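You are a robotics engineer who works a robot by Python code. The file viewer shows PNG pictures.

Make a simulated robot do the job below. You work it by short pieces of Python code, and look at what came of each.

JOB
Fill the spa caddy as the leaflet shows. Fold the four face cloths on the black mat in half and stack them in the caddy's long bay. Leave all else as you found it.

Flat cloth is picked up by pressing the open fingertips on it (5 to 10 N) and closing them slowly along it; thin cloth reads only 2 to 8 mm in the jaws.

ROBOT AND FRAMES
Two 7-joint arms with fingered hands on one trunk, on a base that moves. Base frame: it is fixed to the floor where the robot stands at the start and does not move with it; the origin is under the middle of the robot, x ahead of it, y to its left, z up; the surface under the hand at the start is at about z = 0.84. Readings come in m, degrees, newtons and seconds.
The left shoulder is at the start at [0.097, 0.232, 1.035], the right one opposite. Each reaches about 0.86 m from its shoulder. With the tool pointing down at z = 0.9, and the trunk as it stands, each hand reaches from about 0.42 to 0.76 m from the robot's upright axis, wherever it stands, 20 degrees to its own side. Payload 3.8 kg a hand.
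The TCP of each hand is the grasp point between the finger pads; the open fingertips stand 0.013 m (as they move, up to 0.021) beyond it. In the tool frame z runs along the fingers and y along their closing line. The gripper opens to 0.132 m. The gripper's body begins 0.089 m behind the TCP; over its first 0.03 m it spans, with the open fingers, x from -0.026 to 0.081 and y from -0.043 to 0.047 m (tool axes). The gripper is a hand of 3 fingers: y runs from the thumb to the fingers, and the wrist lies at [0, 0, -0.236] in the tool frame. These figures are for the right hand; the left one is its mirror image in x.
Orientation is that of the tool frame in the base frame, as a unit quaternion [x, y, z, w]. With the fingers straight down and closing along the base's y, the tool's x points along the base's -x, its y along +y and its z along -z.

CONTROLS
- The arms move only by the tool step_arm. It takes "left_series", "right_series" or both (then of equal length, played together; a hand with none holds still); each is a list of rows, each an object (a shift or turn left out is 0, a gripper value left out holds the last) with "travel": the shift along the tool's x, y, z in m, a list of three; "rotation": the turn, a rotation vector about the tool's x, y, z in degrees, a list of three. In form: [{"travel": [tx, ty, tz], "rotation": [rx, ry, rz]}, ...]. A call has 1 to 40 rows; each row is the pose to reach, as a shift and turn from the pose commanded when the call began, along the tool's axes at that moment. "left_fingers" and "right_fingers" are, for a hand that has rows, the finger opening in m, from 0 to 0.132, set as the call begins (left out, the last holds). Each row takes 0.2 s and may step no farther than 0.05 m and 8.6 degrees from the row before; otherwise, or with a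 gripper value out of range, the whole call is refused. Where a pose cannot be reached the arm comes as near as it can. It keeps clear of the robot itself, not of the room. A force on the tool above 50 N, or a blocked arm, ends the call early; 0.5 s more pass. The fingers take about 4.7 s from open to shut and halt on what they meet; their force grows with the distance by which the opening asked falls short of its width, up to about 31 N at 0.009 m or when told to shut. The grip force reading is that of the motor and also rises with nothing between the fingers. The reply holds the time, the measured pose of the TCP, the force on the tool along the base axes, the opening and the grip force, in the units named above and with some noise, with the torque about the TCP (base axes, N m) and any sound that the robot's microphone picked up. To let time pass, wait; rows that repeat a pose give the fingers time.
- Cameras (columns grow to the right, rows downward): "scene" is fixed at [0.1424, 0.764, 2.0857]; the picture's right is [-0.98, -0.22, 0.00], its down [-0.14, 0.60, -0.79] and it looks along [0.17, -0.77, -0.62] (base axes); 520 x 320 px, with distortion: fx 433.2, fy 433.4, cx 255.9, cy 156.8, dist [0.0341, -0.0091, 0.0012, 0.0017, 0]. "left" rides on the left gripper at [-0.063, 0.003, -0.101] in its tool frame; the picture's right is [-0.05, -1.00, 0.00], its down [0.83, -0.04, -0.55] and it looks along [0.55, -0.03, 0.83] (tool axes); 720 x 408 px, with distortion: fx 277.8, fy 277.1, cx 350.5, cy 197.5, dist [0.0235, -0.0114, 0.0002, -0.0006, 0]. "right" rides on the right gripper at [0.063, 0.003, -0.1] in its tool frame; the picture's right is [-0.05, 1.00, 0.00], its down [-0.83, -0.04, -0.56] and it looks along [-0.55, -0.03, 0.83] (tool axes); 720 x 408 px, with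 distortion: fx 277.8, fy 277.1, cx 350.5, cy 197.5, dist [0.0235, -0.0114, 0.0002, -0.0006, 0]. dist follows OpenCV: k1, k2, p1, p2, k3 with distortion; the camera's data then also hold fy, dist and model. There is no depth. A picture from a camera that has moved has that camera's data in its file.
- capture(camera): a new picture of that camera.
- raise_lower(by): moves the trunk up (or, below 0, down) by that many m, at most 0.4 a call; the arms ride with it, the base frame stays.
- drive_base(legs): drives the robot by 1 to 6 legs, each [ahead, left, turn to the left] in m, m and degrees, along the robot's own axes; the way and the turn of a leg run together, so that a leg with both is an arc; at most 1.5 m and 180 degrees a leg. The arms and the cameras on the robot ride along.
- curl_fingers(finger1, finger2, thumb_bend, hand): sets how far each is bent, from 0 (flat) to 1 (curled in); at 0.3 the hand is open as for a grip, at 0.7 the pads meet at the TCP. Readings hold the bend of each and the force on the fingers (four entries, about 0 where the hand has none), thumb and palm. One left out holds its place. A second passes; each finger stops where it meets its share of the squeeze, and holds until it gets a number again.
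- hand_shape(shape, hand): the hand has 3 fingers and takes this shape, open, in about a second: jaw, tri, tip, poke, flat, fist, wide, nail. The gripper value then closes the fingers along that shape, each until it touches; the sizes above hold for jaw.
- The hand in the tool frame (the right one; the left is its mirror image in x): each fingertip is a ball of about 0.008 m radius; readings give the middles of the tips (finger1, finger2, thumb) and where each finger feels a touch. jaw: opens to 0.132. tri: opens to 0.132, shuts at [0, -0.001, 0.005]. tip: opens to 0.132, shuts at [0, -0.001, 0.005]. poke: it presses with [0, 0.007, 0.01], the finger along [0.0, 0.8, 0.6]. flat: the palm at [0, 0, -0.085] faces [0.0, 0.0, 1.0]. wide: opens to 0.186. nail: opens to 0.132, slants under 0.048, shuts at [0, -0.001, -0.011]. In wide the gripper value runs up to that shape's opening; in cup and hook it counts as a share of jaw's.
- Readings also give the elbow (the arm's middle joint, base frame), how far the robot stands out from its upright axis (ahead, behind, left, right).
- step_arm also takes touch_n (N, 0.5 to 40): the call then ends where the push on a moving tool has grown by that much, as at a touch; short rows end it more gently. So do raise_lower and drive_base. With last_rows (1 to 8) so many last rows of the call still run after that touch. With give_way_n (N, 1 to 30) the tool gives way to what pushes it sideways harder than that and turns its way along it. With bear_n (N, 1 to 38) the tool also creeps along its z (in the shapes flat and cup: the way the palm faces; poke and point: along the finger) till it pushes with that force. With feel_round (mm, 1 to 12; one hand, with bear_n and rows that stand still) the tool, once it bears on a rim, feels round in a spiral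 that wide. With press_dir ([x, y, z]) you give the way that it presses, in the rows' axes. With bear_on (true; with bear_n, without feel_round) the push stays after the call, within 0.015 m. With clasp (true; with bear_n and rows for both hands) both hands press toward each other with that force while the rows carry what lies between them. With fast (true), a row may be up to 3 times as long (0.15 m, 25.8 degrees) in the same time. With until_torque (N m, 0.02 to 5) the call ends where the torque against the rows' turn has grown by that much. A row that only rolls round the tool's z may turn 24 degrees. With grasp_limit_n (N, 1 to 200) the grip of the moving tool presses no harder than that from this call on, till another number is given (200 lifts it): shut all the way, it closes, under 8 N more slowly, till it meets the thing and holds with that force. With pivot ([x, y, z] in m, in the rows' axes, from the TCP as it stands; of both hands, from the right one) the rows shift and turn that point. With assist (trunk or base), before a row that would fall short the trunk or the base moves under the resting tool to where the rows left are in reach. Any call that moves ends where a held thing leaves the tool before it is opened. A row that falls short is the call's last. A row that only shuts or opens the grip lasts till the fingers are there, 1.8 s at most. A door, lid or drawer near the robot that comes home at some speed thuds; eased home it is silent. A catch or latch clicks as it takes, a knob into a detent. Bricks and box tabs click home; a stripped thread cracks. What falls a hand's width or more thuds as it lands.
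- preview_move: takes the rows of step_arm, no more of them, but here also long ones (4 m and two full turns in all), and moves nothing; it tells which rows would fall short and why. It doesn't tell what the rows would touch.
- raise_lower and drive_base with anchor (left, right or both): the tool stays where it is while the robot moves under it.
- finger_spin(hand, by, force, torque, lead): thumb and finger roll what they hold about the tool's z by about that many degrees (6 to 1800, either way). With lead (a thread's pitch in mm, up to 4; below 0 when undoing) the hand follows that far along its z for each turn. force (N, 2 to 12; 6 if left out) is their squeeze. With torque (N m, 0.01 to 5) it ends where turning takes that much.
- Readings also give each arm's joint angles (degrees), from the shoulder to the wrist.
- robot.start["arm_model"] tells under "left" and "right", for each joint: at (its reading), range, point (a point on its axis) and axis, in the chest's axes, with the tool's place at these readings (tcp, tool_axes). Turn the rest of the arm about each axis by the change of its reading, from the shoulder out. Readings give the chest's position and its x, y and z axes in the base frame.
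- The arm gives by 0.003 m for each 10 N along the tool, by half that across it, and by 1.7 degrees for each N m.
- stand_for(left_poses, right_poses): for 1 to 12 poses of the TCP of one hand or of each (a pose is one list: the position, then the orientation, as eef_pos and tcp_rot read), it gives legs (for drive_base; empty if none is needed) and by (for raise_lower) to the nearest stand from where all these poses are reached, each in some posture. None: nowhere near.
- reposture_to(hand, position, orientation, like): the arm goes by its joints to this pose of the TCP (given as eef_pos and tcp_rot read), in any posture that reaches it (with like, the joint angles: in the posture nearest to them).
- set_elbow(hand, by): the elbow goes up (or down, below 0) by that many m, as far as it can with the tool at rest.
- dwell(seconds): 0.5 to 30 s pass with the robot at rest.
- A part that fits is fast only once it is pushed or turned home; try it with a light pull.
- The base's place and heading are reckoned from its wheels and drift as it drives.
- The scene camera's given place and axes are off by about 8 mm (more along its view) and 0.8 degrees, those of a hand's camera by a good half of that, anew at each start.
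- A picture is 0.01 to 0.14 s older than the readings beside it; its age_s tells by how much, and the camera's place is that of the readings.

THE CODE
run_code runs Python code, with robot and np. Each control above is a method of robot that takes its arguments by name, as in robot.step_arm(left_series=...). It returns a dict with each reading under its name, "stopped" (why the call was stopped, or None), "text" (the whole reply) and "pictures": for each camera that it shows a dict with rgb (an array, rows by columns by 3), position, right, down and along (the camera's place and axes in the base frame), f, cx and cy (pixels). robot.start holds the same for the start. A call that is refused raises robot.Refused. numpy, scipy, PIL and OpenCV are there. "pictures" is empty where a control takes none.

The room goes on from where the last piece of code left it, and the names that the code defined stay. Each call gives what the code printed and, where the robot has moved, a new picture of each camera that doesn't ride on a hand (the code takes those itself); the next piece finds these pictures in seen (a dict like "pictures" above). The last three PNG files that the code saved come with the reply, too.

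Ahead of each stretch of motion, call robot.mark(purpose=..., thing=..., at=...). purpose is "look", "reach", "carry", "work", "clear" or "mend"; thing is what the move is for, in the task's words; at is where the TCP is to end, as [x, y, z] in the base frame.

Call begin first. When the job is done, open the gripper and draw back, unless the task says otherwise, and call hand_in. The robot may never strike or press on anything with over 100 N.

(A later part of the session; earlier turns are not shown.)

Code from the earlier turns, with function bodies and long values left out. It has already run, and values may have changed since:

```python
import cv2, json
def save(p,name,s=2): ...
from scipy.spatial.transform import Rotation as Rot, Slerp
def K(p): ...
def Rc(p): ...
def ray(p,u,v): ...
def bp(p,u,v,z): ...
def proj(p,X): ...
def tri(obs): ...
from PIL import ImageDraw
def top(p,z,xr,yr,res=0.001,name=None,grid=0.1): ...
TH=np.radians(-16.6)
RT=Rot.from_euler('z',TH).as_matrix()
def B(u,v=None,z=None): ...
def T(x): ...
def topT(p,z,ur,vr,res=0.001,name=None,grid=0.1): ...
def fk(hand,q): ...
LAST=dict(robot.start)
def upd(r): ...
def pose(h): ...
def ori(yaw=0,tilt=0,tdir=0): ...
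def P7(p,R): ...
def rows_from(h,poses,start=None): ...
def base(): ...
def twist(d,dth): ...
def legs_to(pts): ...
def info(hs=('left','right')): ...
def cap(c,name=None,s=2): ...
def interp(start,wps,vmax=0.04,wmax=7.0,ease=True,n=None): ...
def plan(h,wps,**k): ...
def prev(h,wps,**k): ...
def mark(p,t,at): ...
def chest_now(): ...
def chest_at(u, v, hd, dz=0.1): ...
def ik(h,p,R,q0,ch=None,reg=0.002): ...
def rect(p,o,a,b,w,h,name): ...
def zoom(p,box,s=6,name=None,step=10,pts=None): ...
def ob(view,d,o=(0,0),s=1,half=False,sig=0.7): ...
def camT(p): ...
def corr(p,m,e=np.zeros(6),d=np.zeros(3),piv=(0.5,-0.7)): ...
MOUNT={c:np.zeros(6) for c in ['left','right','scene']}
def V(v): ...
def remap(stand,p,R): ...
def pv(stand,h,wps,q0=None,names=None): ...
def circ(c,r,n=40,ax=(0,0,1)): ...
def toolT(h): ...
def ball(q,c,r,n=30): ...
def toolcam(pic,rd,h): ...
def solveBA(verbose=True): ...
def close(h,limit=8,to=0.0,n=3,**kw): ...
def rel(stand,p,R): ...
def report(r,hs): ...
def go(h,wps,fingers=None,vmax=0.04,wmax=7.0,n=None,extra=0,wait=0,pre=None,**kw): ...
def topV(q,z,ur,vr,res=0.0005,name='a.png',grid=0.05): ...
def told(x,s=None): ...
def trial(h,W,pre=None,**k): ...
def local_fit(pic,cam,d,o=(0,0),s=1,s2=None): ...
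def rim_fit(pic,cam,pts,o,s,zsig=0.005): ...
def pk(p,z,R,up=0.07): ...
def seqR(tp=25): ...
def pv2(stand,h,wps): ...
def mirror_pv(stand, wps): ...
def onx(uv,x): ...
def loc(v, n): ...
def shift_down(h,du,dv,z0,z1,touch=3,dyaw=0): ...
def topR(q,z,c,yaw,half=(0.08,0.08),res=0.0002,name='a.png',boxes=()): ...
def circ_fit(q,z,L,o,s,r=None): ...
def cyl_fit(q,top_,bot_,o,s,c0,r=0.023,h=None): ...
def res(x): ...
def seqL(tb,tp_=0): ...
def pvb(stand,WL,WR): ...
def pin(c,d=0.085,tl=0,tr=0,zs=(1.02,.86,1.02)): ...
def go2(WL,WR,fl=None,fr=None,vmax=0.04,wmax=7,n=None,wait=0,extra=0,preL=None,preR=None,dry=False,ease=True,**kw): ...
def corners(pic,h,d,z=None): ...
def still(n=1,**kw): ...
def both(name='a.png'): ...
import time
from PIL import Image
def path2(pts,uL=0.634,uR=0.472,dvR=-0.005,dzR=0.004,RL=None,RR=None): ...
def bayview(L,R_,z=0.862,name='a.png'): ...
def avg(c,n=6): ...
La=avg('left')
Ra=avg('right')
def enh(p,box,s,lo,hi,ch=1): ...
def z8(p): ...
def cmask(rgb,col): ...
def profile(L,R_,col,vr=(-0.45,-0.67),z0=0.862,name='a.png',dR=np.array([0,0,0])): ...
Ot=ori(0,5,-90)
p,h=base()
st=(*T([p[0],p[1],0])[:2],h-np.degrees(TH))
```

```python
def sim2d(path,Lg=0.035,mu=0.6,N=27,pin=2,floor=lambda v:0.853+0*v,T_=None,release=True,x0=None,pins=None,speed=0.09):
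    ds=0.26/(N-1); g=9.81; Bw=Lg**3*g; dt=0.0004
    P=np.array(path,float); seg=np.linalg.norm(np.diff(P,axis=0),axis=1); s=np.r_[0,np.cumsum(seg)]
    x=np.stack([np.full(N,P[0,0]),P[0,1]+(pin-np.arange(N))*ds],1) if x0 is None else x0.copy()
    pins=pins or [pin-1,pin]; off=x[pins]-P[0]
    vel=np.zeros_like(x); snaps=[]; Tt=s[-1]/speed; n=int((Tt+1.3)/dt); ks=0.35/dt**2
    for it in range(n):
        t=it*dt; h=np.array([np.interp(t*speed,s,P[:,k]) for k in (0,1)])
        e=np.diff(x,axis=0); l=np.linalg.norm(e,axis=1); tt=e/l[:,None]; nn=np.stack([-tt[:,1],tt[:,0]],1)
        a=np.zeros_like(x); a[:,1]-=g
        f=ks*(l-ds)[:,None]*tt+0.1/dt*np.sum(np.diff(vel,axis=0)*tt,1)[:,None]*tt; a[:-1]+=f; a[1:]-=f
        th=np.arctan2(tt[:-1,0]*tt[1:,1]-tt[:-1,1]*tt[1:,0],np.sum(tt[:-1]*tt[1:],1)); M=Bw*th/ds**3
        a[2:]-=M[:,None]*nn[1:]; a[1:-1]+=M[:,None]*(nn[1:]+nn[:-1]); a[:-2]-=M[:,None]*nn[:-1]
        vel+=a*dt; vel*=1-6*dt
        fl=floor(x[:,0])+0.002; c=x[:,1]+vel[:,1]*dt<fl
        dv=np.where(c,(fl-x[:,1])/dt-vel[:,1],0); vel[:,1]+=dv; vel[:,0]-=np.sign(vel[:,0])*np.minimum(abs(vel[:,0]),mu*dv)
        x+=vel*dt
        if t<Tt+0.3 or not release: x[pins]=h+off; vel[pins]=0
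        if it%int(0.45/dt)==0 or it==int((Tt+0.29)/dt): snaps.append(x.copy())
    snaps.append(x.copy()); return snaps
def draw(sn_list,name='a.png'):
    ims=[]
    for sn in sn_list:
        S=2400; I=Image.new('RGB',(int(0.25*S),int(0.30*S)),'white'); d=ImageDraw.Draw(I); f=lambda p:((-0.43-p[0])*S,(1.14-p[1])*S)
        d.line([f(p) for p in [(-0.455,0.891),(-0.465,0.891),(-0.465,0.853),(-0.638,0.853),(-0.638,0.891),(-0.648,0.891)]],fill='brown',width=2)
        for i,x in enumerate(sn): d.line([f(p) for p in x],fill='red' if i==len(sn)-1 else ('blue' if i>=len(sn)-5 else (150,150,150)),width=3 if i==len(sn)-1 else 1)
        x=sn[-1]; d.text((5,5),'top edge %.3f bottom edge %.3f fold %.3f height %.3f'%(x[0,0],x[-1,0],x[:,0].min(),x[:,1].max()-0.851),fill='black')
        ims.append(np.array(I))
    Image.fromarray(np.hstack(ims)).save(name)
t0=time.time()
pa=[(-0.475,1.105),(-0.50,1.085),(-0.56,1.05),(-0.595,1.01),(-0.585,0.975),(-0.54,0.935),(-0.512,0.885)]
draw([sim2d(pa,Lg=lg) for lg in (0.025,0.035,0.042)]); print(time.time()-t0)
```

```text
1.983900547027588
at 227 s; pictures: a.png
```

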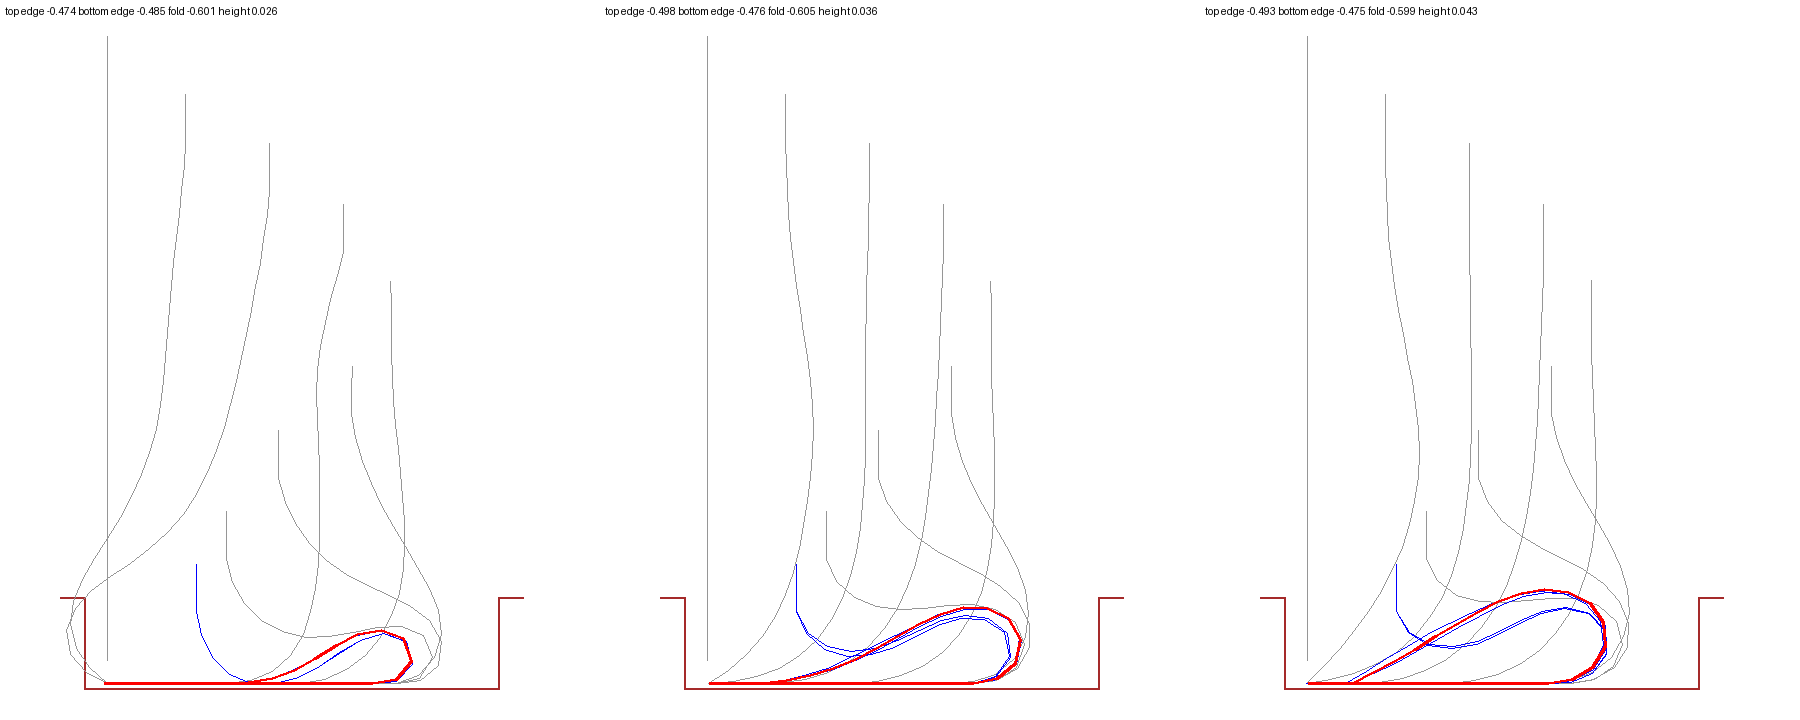

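```python
def pth(dz): return [(-0.475,1.105+dz),(-0.50,1.098+dz),(-0.535,1.082+dz),(-0.575,1.045+dz),(-0.60,1.005+dz),(-0.595,0.97+dz),(-0.565,0.93),(-0.535,0.897),(-0.522,0.878)]
draw([sim2d(pth(dz),Lg=0.022,speed=0.06) for dz in (-0.008,0.0,0.012)])
```

```text
at 227 s; pictures: a.png
```

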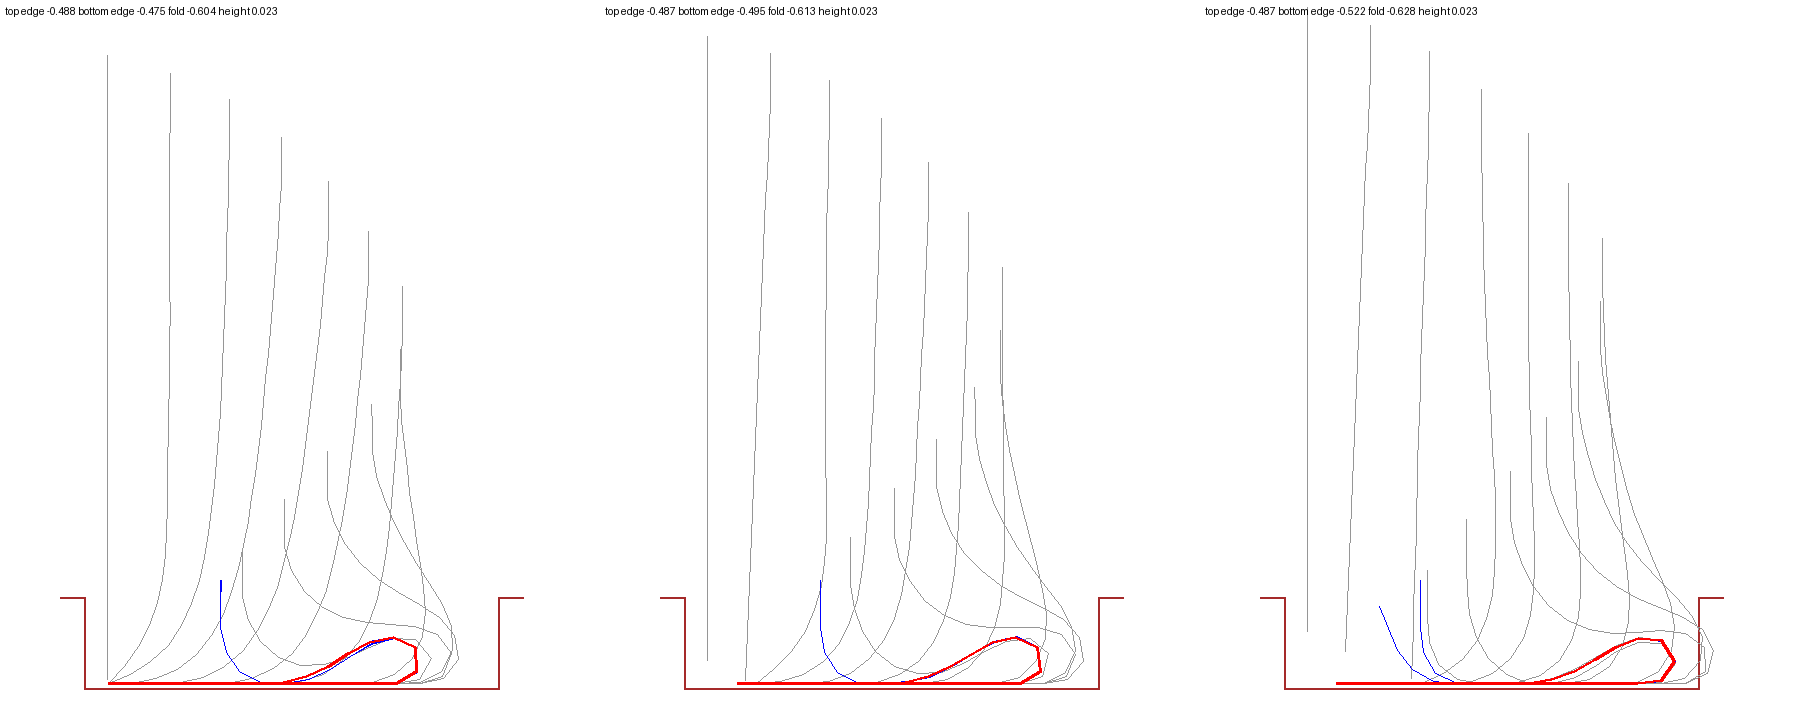

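```python
mark('mend','yellow face cloth',(0.6425,-0.526,0.868))
WL,WR=path2([(-0.53,0.92),(-0.526,0.879)],uL=0.6425,uR=0.4625,dvR=-0.004,RL=Ot,RR=Ot)
r=go2(WL,WR,fl=0.044,fr=0.044,vmax=0.022)
L,R_=both('b.png')
```

```text
t 229.1 baseT [ 0.0751 -0.3887] -19.8 stopped None
left T [ 0.6421 -0.5259  0.8781] z [-0.   -0.08 -1.  ] y [ 0.    1.   -0.08] gap 0.0435 gf 0.1 F [0.2, -0.3, -0.6] q [103.8, 41.1, -74.7, 75.1, -88.7, 83.1, -13.9]
right T [ 0.4632 -0.5303  0.8829] z [-0.   -0.09 -1.  ] y [ 0.    1.   -0.09] gap 0.0437 gf 0.1 F [-0.4, 0.7, 0.4] q [107.1, 36.4, -76.8, 106.0, 88.7, -91.2, -17.2]
at 229 s; pictures: scene, b.png
```

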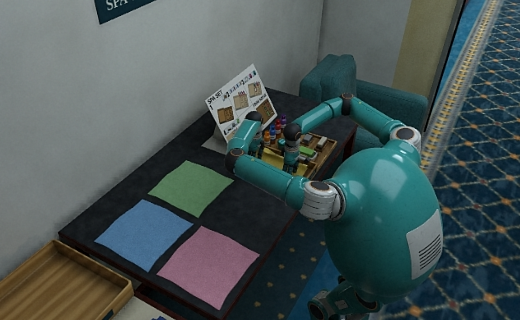

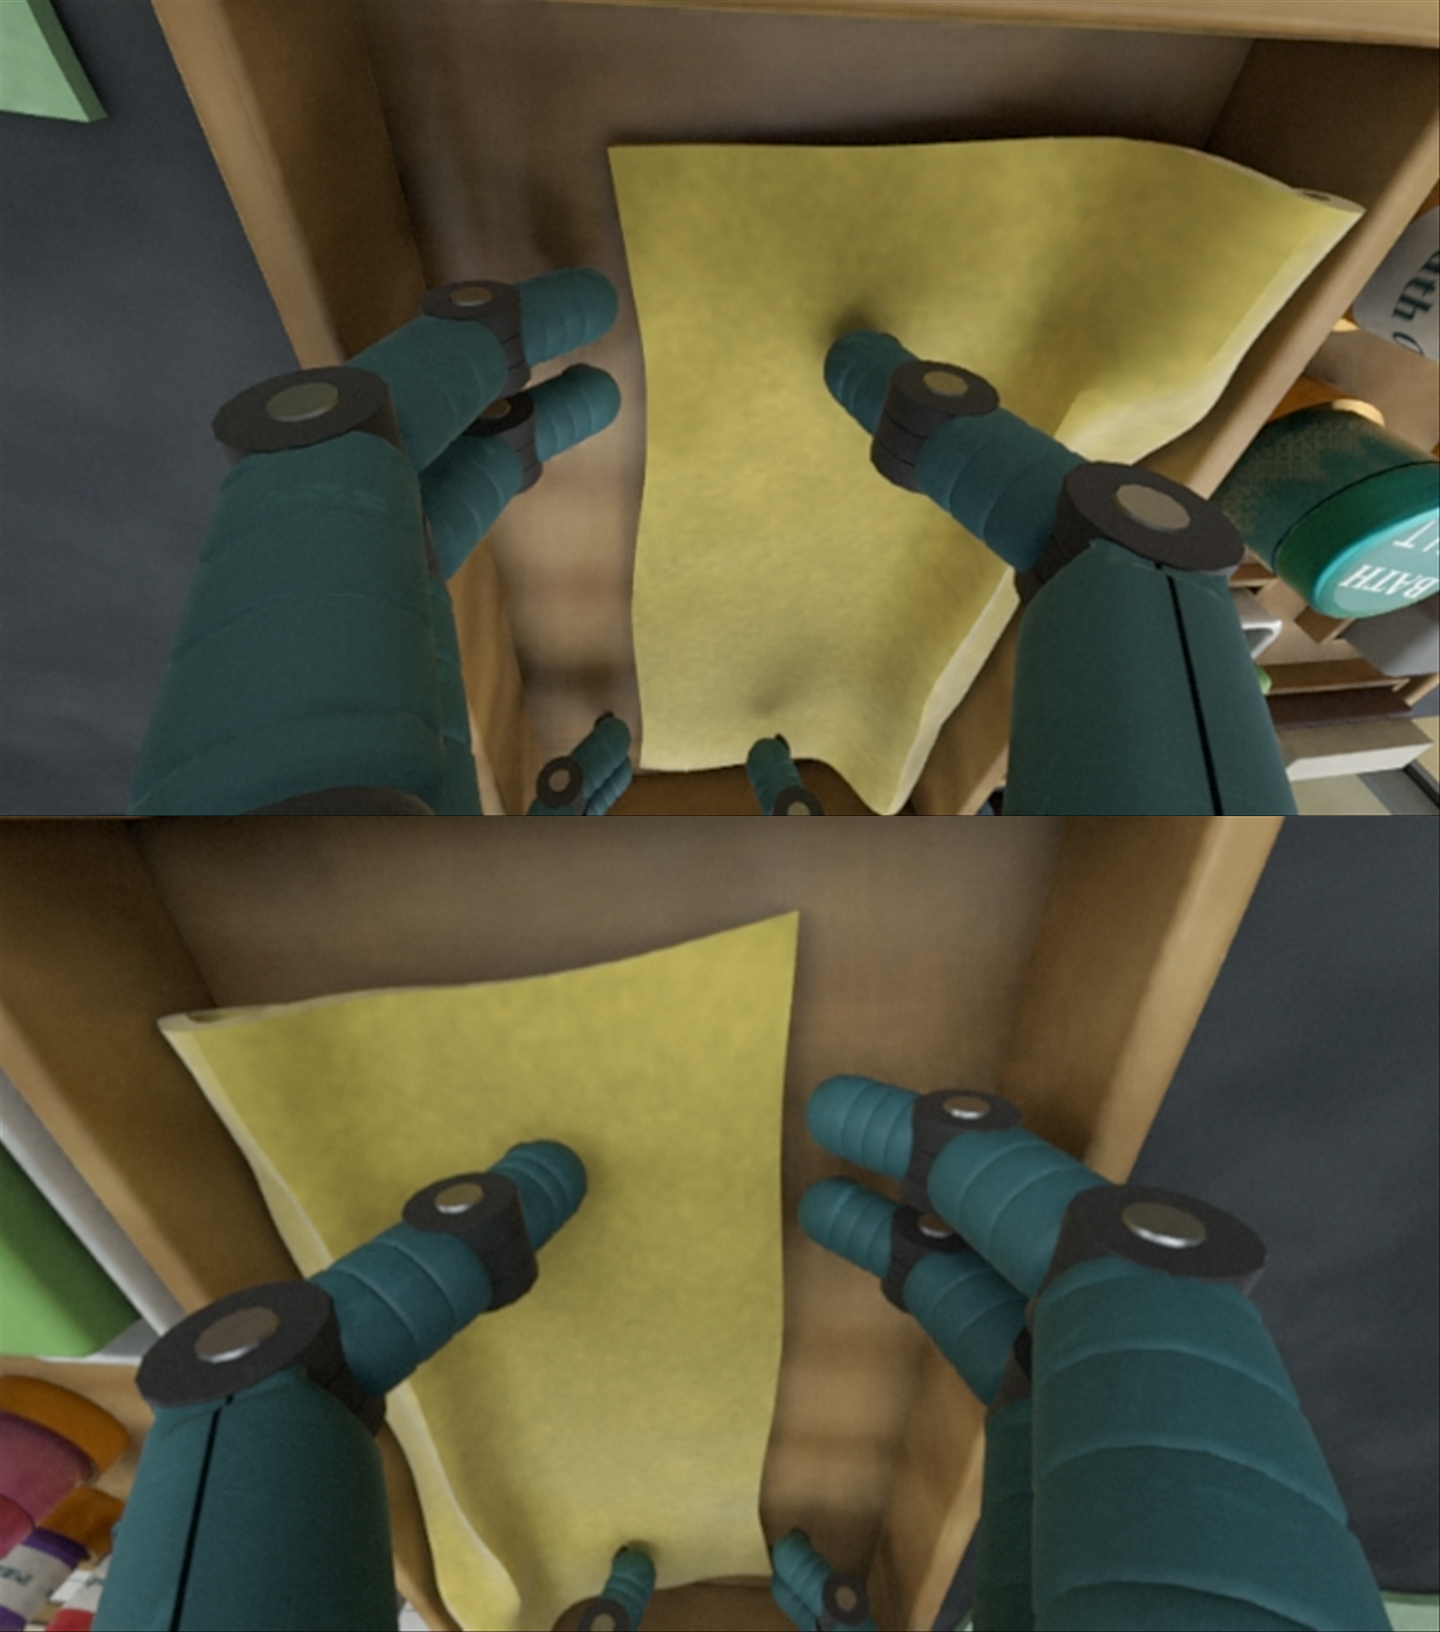

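```python
r=still(5,bear_n=6)
for h in ['left','right']: print(h,r[h+'_finger forces'],r.get(h+'_touch'),r[h+'_fingertips'],r[h+'_wrist_torque'])
```

```text
t 230.6 baseT [ 0.0751 -0.3887] -19.8 stopped None
left T [ 0.6425 -0.5266  0.8679] z [-0.   -0.09 -1.  ] y [-0.    1.   -0.09] gap 0.0439 gf 0.1 F [0.3, 0.4, 5.0] q [102.7, 40.7, -74.8, 74.7, -89.2, 81.9, -14.2]
right T [ 0.4626 -0.5307  0.8716] z [-0.   -0.09 -1.  ] y [ 0.    1.   -0.09] gap 0.0439 gf 0.1 F [0.2, 0.4, 1.3] q [106.0, 36.1, -77.5, 105.9, 87.4, -90.5, -17.2]
left [1.9, 0.3, 0.1, 0.0, 0.0, 0.1] [[-0.0117, 0.0302, 0.0141], None, None] [[-0.0114, 0.03, 0.0052], [0.0128, 0.03, 0.0045], [0.0005, -0.0311, 0.004]] [-0.02, -0.01, 0.01]
right [0.1, 0.4, 0.0, 0.0, 0.0, 0.1] [None, [-0.0159, 0.0295, 0.0154], None] [[0.0125, 0.0304, 0.0053], [-0.0107, 0.0303, 0.0044], [-0.0001, -0.0307, 0.0035]] [-0.12, -0.02, 0.02]
at 231 s; pictures: scene
```

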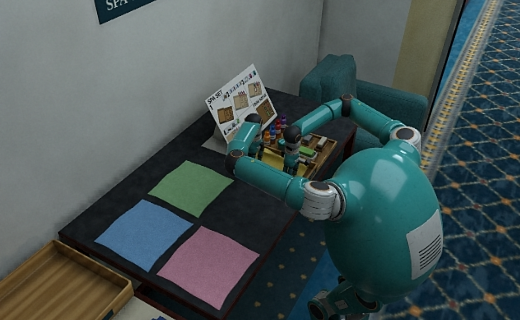

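```python
O1=ori(0,1.5,-90)
def tipx(a,n=3,extra=2): return [dict(travel=[0,0,0],rotation=[a*min(1,(i+1)/n),0,0]) for i in range(n+extra)]
a=Rot.from_matrix(Ot.T@O1).as_rotvec(degrees=True); print(a)
r=upd(robot.step_arm(left_series=tipx(float(a[0])),right_series=tipx(float(a[0])),bear_n=7)); report(r,['left','right'])
for h in ['left','right']: print(h,r[h+'_finger forces'],r.get(h+'_touch'),r[h+'_fingertips'],r[h+'_wrist_torque'])
```

```text
[-3.5  0.  -0. ]
t 231.7 baseT [ 0.0751 -0.3887] -19.8 stopped None
left T [ 0.6426 -0.5274  0.8681] z [ 0.   -0.04 -1.  ] y [-0.    1.   -0.04] gap 0.0445 gf 0.0 F [0.2, 0.3, 8.7] q [103.9, 38.8, -75.9, 72.5, -89.5, 84.0, -14.0]
right T [ 0.4631 -0.5312  0.8715] z [ 0.   -0.04 -1.  ] y [-0.    1.   -0.04] gap 0.043 gf 0.1 F [-0.4, 0.3, 8.3] q [104.7, 37.9, -76.3, 106.8, 87.5, -88.5, -18.6]
left [0.0, 0.1, 0.0, 0.0, 0.0, 0.0] None [[-0.0114, 0.03, 0.0052], [0.0128, 0.03, 0.0045], [0.0005, -0.0311, 0.004]] [-0.24, 0.08, -0.01]
right [0.0, 0.1, 0.0, 0.1, 0.1, 0.0] None [[0.0125, 0.0304, 0.0053], [-0.0107, 0.0303, 0.0044], [-0.0001, -0.0307, 0.0035]] [-0.39, 0.07, -0.01]
at 232 s; pictures: scene
```

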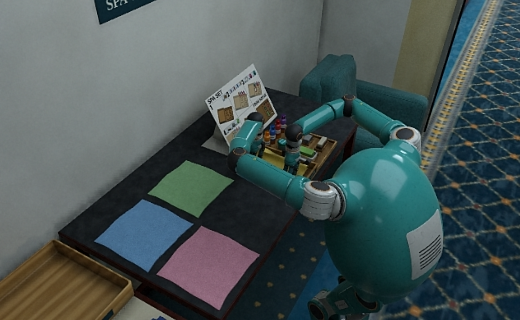

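```python
r=still(6,left_fingers=0.022,right_fingers=0.022,bear_n=7,grasp_limit_n=25)
for h in ['left','right']: print(h,r[h+'_finger forces'],r.get(h+'_touch'),r[h+'_fingertips'],r[h+'_wrist_torque'])
L,R_=both('b.png')
```

```text
t 234.8 baseT [ 0.0751 -0.3887] -19.8 stopped None
left T [ 0.6419 -0.5263  0.8679] z [-0.   -0.03 -1.  ] y [-0.    1.   -0.03] gap 0.0101 gf 0.3 F [0.2, 0.9, 7.3] q [104.1, 38.5, -76.0, 72.0, -89.3, 84.6, -14.2]
right T [ 0.4631 -0.5301  0.8701] z [ 0.   -0.03 -1.  ] y [-0.    1.   -0.03] gap 0.0126 gf 1.2 F [-0.3, 2.1, 6.8] q [104.4, 37.9, -76.2, 106.8, 87.4, -88.2, -18.8]
left [0.1, 0.0, 0.0, 0.1, 0.1, 0.0] None [[-0.0116, 0.0098, 0.0051], [0.0129, 0.0102, 0.0055], [0.0005, -0.0125, 0.0015]] [0.01, 0.05, 0.0]
right [0.1, 0.0, 0.0, 0.0, 0.1, 0.0] None [[0.0123, 0.0124, 0.0051], [-0.0118, 0.013, 0.0053], [-0.0014, -0.0108, 0.0007]] [-0.07, -0.02, -0.01]
at 235 s; pictures: scene, b.png
```

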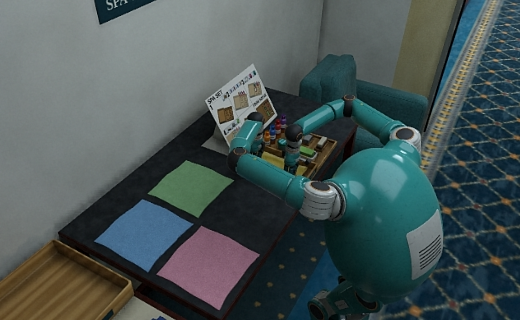

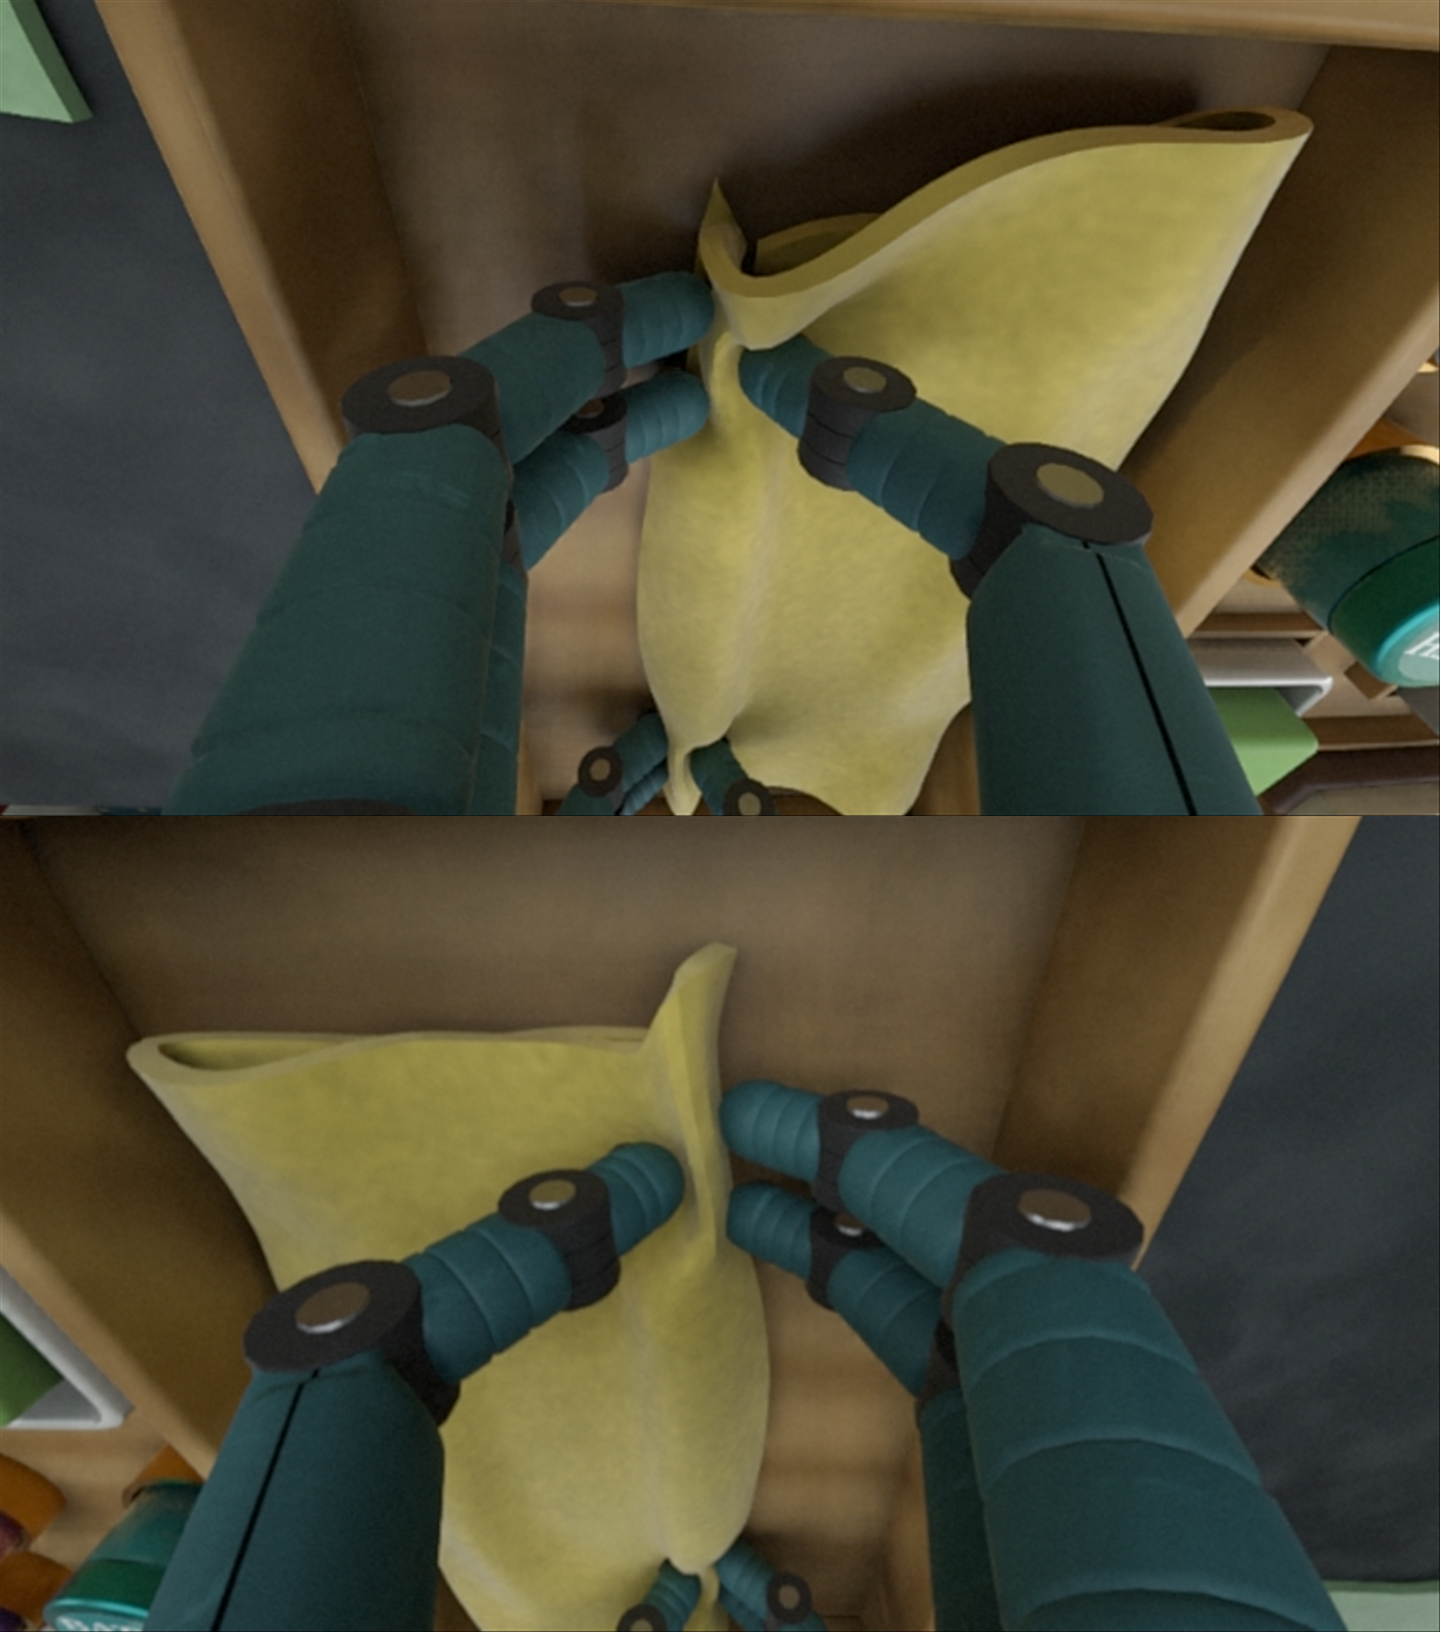

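```python
La=avg('left'); Ra=avg('right')
I1=zoom(z8(La),(320,70,480,200),8); I2=zoom(z8(Ra),(240,50,400,240),8)
I1.save('a.png'); I2.save('c.png')
corners(L,'left',{'botfar':(757,240)},z=0.857); corners(L,'left',{'topfar':(716,180)},z=0.86)
corners(R_,'right',{'botnear':(648,1030-816),'topnear':(737,948-816)},z=0.859)
bayview(L,R_,name='d.png')
```

```text
left botfar [ 0.6671 -0.5323  0.857 ]
left topfar [ 0.6788 -0.5229  0.86  ]
right botnear [ 0.4354 -0.5389  0.859 ]
right topnear [ 0.4218 -0.522   0.859 ]
at 235 s; pictures: a.png, c.png, d.png
```

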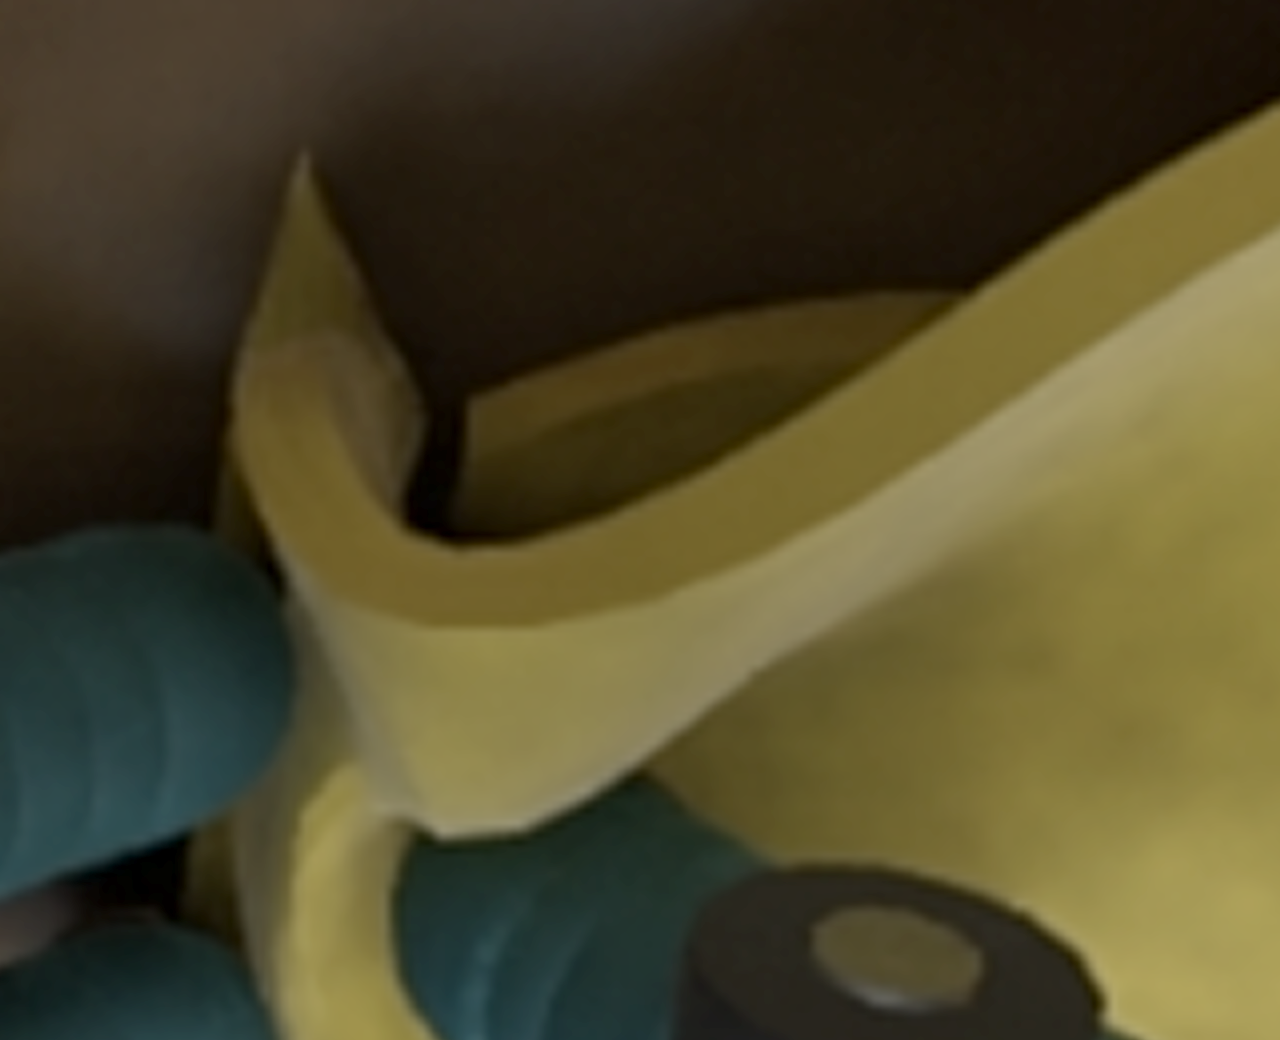

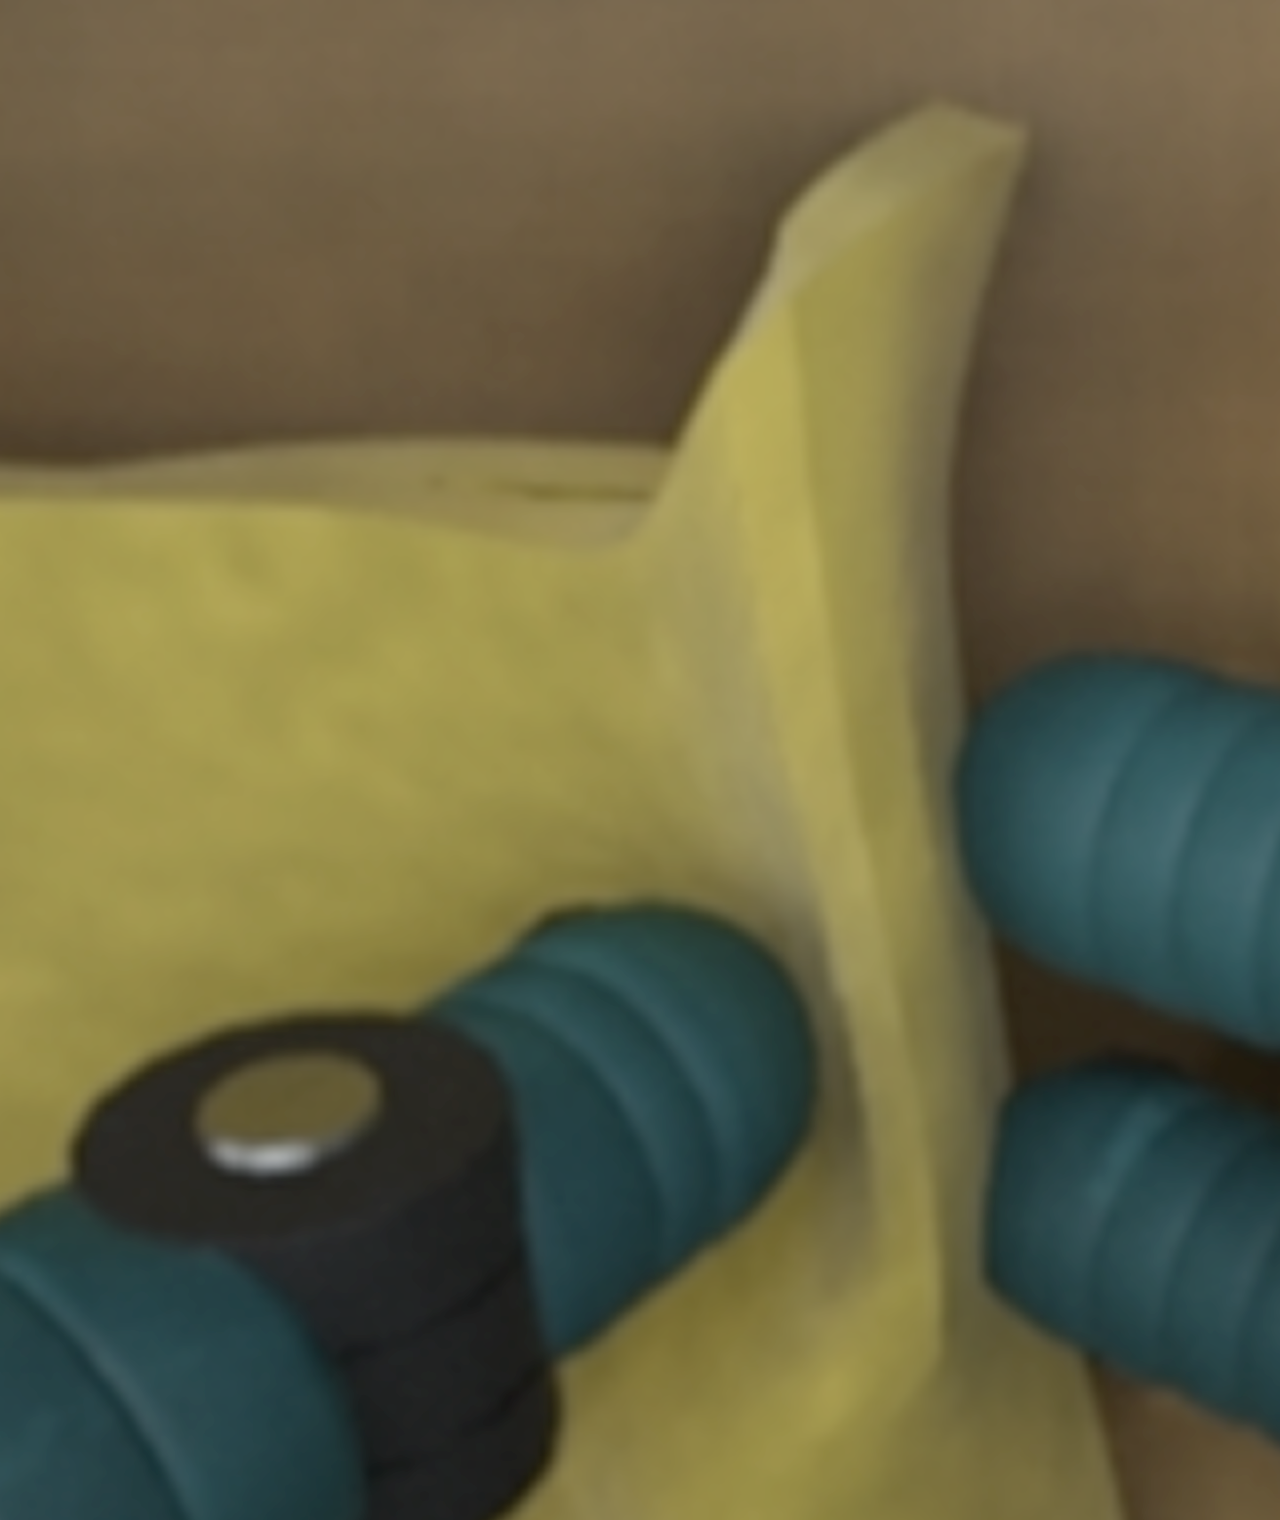

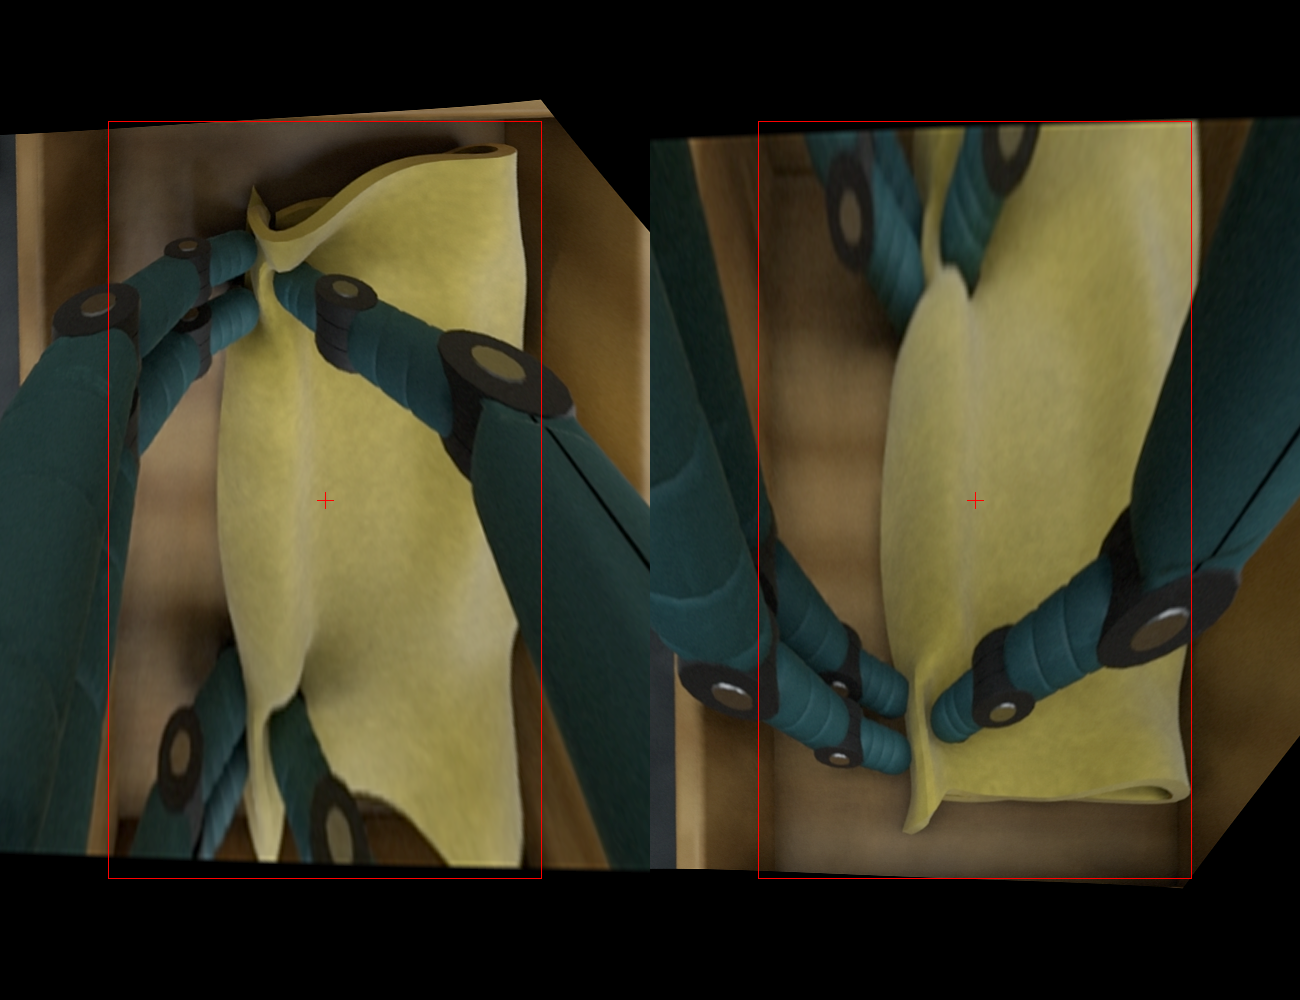

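```python
r=still(4,left_fingers=0.0,right_fingers=0.0,bear_n=6,grasp_limit_n=25)
WL,WR=path2([(-0.526,0.925)],uL=0.6425,uR=0.4625,dvR=-0.004)
r=go2(WL,WR,vmax=0.014)
L,R_=both('b.png')
```

```text
t 236.3 baseT [ 0.0751 -0.3887] -19.8 stopped None
left T [ 0.6419 -0.5275  0.8672] z [-0.   -0.03 -1.  ] y [-0.    1.   -0.03] gap 0.0086 gf 25.3 F [-1.1, -1.3, 6.5] q [104.0, 38.5, -76.0, 72.0, -89.3, 84.4, -14.2]
right T [ 0.4632 -0.5313  0.8701] z [ 0.   -0.03 -1.  ] y [-0.    1.   -0.03] gap 0.0109 gf 25.1 F [0.5, 0.0, 5.0] q [104.4, 38.0, -76.2, 106.9, 87.4, -88.3, -18.7]
t 237.9 baseT [ 0.0751 -0.3887] -19.8 stopped None
left T [ 0.6431 -0.5254  0.9222] z [-0.    0.01 -1.  ] y [0.   1.   0.01] gap 0.0084 gf 24.8 F [-0.4, -0.3, -0.7] q [109.2, 38.7, -74.7, 70.4, -86.4, 91.1, -15.0]
right T [ 0.4621 -0.5305  0.927 ] z [-0.  0. -1.] y [-0.  1.  0.] gap 0.0105 gf 25.1 F [-0.1, 0.6, -0.4] q [108.1, 40.4, -70.9, 107.4, 94.0, -91.9, -19.5]
at 238 s; pictures: scene, b.png
```

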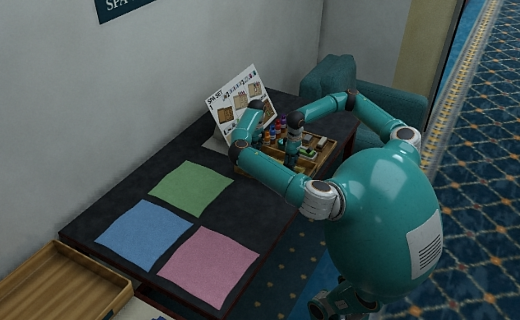

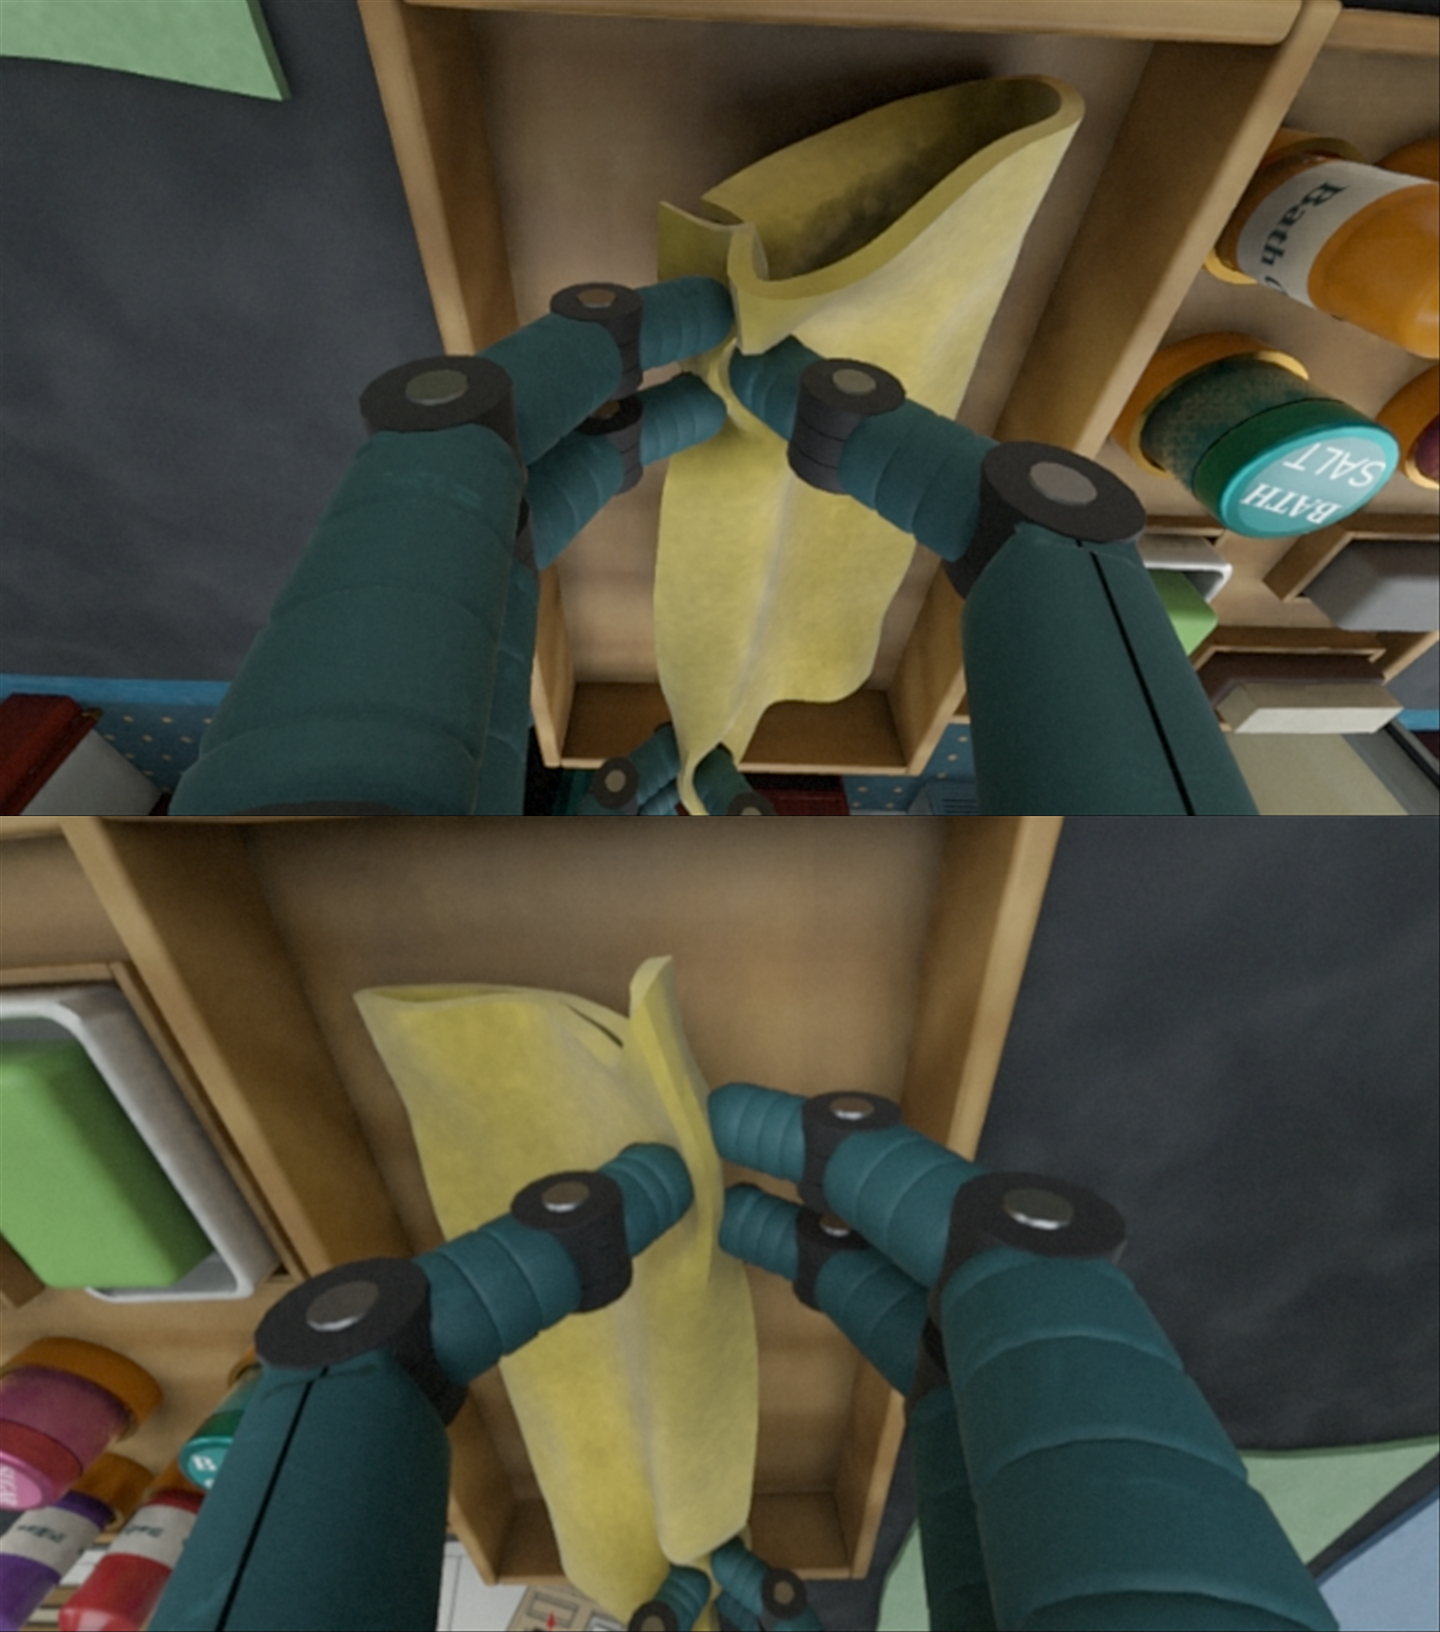

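```python
La=avg('left'); Ra=avg('right'); Sa=avg('scene')
for z in (0.857,0.875,0.89,0.905): corners(L,'left',{'botfar':(703,198),'topfar':(661,202),'fold':(1075,95)},z=z)
zoom(z8(La),(310,20,560,200),6,name='a.png'); zoom(z8(Ra),(160,50,400,200),6,name='c.png'); zoom(z8(Sa),(225,125,335,205),12,name='d.png')
```

```text
left botfar [ 0.6626 -0.5202  0.857 ]
left topfar [ 0.6608 -0.5081  0.857 ]
left fold [ 0.6934 -0.6154  0.857 ]
left botfar [ 0.667 -0.52   0.875]
left topfar [ 0.6654 -0.5092  0.875 ]
left fold [ 0.6945 -0.6048  0.875 ]
left botfar [ 0.6706 -0.5198  0.89  ]
left topfar [ 0.6692 -0.5102  0.89  ]
left fold [ 0.6953 -0.596   0.89  ]
left botfar [ 0.6743 -0.5197  0.905 ]
left topfar [ 0.673  -0.5111  0.905 ]
left fold [ 0.6962 -0.5872  0.905 ]
at 238 s; pictures: a.png, c.png, d.png
```

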